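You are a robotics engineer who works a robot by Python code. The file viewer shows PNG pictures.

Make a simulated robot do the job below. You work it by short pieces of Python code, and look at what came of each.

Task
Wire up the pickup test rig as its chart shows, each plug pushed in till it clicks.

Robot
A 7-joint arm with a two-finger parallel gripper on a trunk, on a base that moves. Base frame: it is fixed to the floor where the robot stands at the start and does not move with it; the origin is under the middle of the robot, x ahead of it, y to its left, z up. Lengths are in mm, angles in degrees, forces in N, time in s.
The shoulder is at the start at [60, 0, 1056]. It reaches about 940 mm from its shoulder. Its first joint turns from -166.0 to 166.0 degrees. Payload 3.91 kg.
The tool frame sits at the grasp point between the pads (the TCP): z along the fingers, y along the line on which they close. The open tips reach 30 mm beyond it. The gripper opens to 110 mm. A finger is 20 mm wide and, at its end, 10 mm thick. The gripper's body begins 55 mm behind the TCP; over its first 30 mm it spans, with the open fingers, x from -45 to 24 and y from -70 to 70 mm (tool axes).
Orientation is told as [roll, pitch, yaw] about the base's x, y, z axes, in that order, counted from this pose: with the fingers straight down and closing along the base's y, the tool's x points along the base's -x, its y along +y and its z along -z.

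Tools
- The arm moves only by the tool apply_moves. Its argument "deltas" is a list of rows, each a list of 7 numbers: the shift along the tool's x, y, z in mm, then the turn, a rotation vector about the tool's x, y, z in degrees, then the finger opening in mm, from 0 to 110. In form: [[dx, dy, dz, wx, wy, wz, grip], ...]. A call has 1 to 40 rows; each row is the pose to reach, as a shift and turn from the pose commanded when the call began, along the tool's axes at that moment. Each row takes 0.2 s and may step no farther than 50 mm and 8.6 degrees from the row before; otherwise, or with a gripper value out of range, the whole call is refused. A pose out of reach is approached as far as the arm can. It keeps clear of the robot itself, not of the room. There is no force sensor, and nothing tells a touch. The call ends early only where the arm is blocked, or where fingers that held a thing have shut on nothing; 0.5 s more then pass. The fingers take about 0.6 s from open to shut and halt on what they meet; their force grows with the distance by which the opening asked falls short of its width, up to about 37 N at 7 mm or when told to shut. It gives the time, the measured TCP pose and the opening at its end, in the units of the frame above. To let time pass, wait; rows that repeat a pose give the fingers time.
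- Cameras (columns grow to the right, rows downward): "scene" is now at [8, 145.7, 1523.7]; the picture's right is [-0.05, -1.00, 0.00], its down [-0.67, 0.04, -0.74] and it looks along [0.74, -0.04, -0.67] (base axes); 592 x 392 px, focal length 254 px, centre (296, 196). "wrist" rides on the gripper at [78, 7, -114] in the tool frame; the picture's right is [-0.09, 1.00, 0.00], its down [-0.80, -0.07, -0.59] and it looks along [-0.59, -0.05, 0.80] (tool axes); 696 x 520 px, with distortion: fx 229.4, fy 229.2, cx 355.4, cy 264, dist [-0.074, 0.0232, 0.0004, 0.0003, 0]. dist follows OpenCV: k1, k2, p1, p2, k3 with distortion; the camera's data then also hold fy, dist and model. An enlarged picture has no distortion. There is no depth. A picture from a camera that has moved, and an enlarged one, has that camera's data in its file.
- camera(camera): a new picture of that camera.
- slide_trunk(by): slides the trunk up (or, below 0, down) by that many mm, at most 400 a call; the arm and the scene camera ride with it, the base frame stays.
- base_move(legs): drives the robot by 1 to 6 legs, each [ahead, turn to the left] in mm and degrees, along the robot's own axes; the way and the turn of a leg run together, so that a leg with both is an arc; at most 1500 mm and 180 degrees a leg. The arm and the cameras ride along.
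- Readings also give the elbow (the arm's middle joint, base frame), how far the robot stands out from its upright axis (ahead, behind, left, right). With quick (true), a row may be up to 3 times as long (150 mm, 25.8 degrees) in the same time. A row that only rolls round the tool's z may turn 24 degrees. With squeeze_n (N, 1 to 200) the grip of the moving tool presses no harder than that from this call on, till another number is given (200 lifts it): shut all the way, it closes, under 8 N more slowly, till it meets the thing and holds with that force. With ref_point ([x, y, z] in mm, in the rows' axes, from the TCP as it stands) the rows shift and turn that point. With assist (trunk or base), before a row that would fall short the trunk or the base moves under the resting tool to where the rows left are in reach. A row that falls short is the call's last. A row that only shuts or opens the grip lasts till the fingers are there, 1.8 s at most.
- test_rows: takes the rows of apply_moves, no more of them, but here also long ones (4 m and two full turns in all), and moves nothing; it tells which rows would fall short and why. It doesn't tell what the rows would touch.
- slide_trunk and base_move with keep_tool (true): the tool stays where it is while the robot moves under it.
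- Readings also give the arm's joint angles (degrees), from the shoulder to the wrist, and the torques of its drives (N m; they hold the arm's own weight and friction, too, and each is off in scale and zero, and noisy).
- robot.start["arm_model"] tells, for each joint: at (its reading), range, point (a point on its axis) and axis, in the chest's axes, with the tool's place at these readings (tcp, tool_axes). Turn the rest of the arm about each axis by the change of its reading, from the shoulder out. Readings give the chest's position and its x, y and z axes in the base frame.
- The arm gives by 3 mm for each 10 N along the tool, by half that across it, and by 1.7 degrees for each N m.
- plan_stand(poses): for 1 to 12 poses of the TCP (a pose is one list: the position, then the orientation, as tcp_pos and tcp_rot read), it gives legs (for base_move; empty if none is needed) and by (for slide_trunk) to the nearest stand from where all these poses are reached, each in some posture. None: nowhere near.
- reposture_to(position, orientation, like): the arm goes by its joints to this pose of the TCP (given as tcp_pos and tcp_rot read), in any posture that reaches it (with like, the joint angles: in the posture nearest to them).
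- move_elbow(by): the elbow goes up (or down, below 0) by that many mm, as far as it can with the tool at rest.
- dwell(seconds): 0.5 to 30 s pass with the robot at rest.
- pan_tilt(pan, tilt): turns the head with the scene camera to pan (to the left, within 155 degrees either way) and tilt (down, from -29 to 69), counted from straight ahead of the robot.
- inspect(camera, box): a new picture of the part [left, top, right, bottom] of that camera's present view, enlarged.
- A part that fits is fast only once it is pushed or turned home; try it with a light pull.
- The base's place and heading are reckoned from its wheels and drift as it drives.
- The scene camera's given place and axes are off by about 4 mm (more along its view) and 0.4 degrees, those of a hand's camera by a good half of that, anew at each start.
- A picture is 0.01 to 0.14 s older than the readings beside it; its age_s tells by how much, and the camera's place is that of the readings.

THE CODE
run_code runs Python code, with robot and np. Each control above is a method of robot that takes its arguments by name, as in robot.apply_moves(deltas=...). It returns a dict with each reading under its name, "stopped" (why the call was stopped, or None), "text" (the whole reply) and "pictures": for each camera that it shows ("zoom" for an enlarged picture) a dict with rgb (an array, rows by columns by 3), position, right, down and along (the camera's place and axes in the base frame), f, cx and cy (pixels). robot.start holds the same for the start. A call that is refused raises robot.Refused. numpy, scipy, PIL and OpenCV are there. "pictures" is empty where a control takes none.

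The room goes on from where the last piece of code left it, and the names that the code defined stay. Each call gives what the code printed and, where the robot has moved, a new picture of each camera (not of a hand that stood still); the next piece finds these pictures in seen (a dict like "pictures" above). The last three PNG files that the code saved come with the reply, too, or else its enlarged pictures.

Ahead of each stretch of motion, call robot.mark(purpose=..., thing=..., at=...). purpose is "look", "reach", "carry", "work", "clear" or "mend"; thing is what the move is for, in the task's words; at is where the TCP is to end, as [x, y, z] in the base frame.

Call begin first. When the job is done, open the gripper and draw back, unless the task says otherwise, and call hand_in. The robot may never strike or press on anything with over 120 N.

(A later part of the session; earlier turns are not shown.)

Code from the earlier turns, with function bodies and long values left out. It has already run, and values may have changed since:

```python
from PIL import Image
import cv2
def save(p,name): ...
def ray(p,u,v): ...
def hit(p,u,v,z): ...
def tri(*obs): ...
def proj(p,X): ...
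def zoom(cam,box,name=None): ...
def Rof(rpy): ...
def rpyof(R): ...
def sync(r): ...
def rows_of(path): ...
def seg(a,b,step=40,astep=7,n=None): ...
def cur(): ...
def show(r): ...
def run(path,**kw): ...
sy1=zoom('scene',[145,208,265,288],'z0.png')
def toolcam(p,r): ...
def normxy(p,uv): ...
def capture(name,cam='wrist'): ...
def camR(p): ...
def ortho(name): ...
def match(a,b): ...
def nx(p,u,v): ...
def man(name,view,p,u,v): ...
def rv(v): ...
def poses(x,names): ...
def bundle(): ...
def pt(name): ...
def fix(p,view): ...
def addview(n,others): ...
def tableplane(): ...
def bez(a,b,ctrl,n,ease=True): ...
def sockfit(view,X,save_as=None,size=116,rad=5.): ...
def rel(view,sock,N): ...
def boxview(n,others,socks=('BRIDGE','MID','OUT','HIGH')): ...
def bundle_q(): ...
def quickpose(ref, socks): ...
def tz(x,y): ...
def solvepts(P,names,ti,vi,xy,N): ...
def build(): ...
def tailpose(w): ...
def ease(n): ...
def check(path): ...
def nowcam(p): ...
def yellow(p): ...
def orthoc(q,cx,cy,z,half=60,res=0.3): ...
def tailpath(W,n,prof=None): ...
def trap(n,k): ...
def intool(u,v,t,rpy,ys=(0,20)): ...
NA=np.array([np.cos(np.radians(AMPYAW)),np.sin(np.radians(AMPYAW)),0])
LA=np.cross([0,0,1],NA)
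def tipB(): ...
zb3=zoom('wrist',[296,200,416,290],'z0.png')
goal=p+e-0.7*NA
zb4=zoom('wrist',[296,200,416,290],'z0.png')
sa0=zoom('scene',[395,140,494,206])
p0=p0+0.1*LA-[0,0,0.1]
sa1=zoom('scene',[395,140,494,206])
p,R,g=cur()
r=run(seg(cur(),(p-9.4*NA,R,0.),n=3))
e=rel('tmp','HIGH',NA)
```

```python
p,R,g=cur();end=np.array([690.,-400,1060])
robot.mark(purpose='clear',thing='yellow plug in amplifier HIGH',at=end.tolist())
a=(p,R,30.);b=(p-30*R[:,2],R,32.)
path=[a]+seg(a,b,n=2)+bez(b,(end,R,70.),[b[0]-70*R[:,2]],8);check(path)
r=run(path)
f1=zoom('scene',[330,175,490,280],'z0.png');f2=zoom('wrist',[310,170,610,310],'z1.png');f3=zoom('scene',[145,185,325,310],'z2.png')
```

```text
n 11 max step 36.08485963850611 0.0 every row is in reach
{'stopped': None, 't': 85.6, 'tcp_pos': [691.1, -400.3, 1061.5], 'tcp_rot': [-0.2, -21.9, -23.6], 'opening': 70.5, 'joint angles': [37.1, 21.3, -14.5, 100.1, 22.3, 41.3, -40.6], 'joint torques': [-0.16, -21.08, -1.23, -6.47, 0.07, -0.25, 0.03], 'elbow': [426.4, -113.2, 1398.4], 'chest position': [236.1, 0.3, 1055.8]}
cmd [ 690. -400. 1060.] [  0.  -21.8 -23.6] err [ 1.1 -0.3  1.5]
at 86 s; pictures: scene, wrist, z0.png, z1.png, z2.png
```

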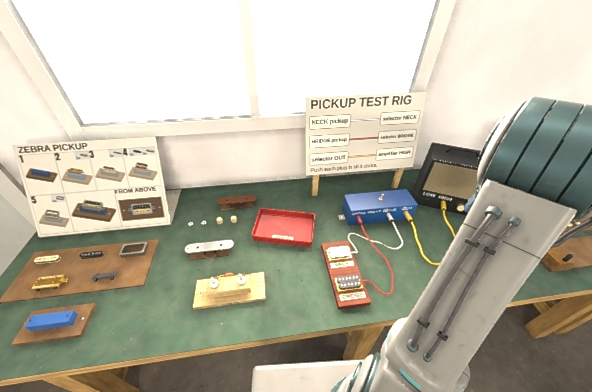

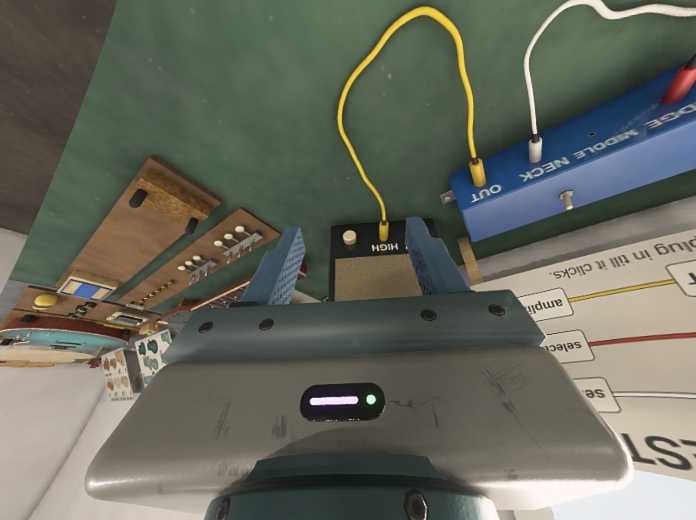

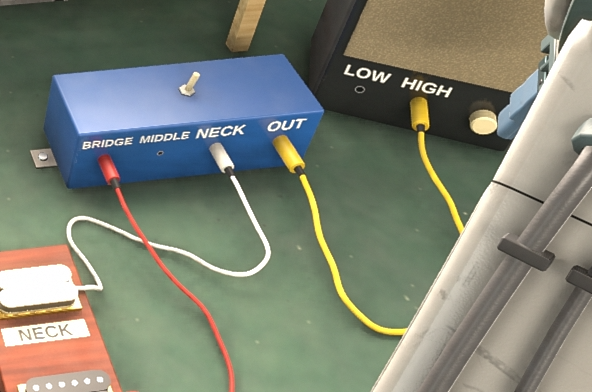

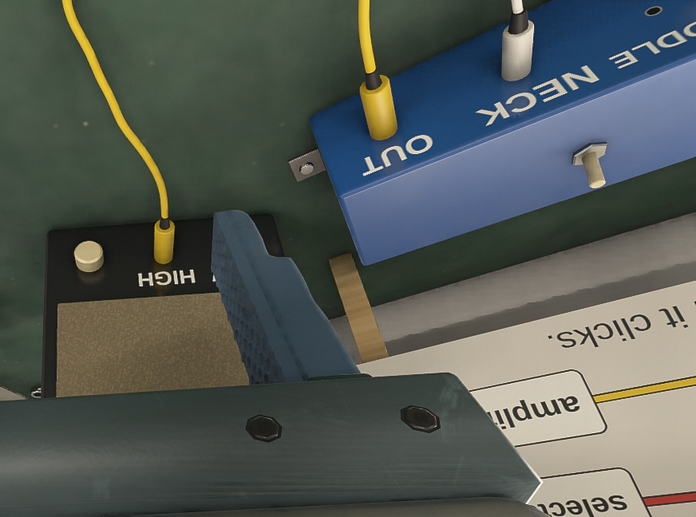

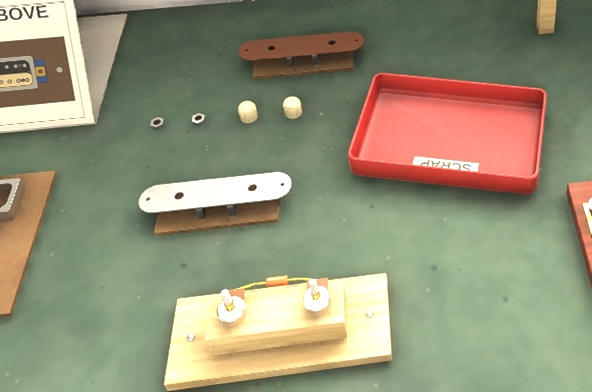

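```python
sy9=zoom('scene',[145,208,265,288])
Image.fromarray(np.vstack([cv2.resize(a['rgb'][35:125,190:480],None,fx=3,fy=3,interpolation=cv2.INTER_CUBIC) for a in (sy1,sy9)])).save('z0.png')
f=zoom('wrist',[580,45,696,132],'z1.png')
```

```text
at 86 s; pictures: z0.png, z1.png
```

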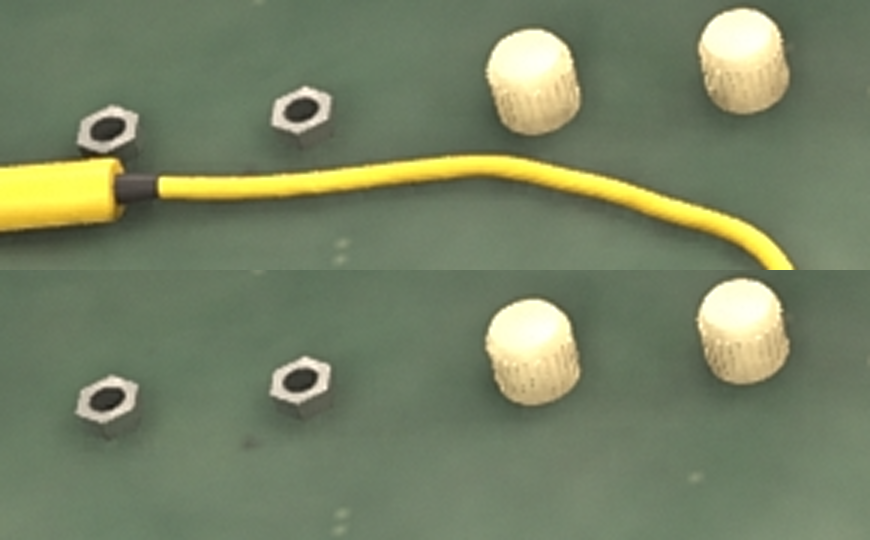

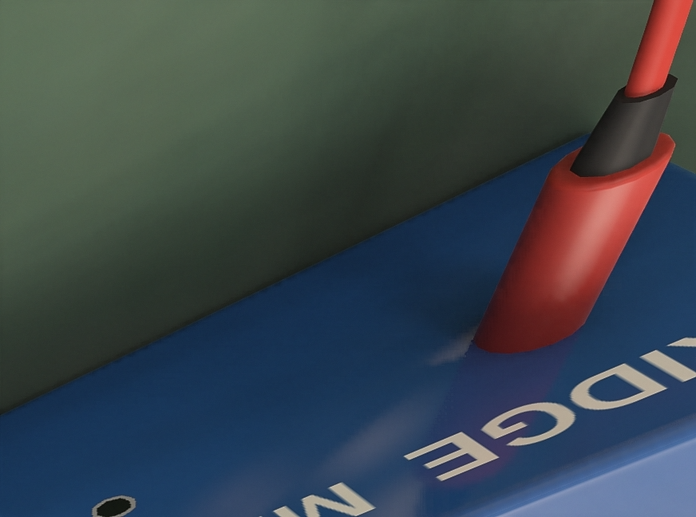

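Request:
hand_in()

```text
Handed in.
```

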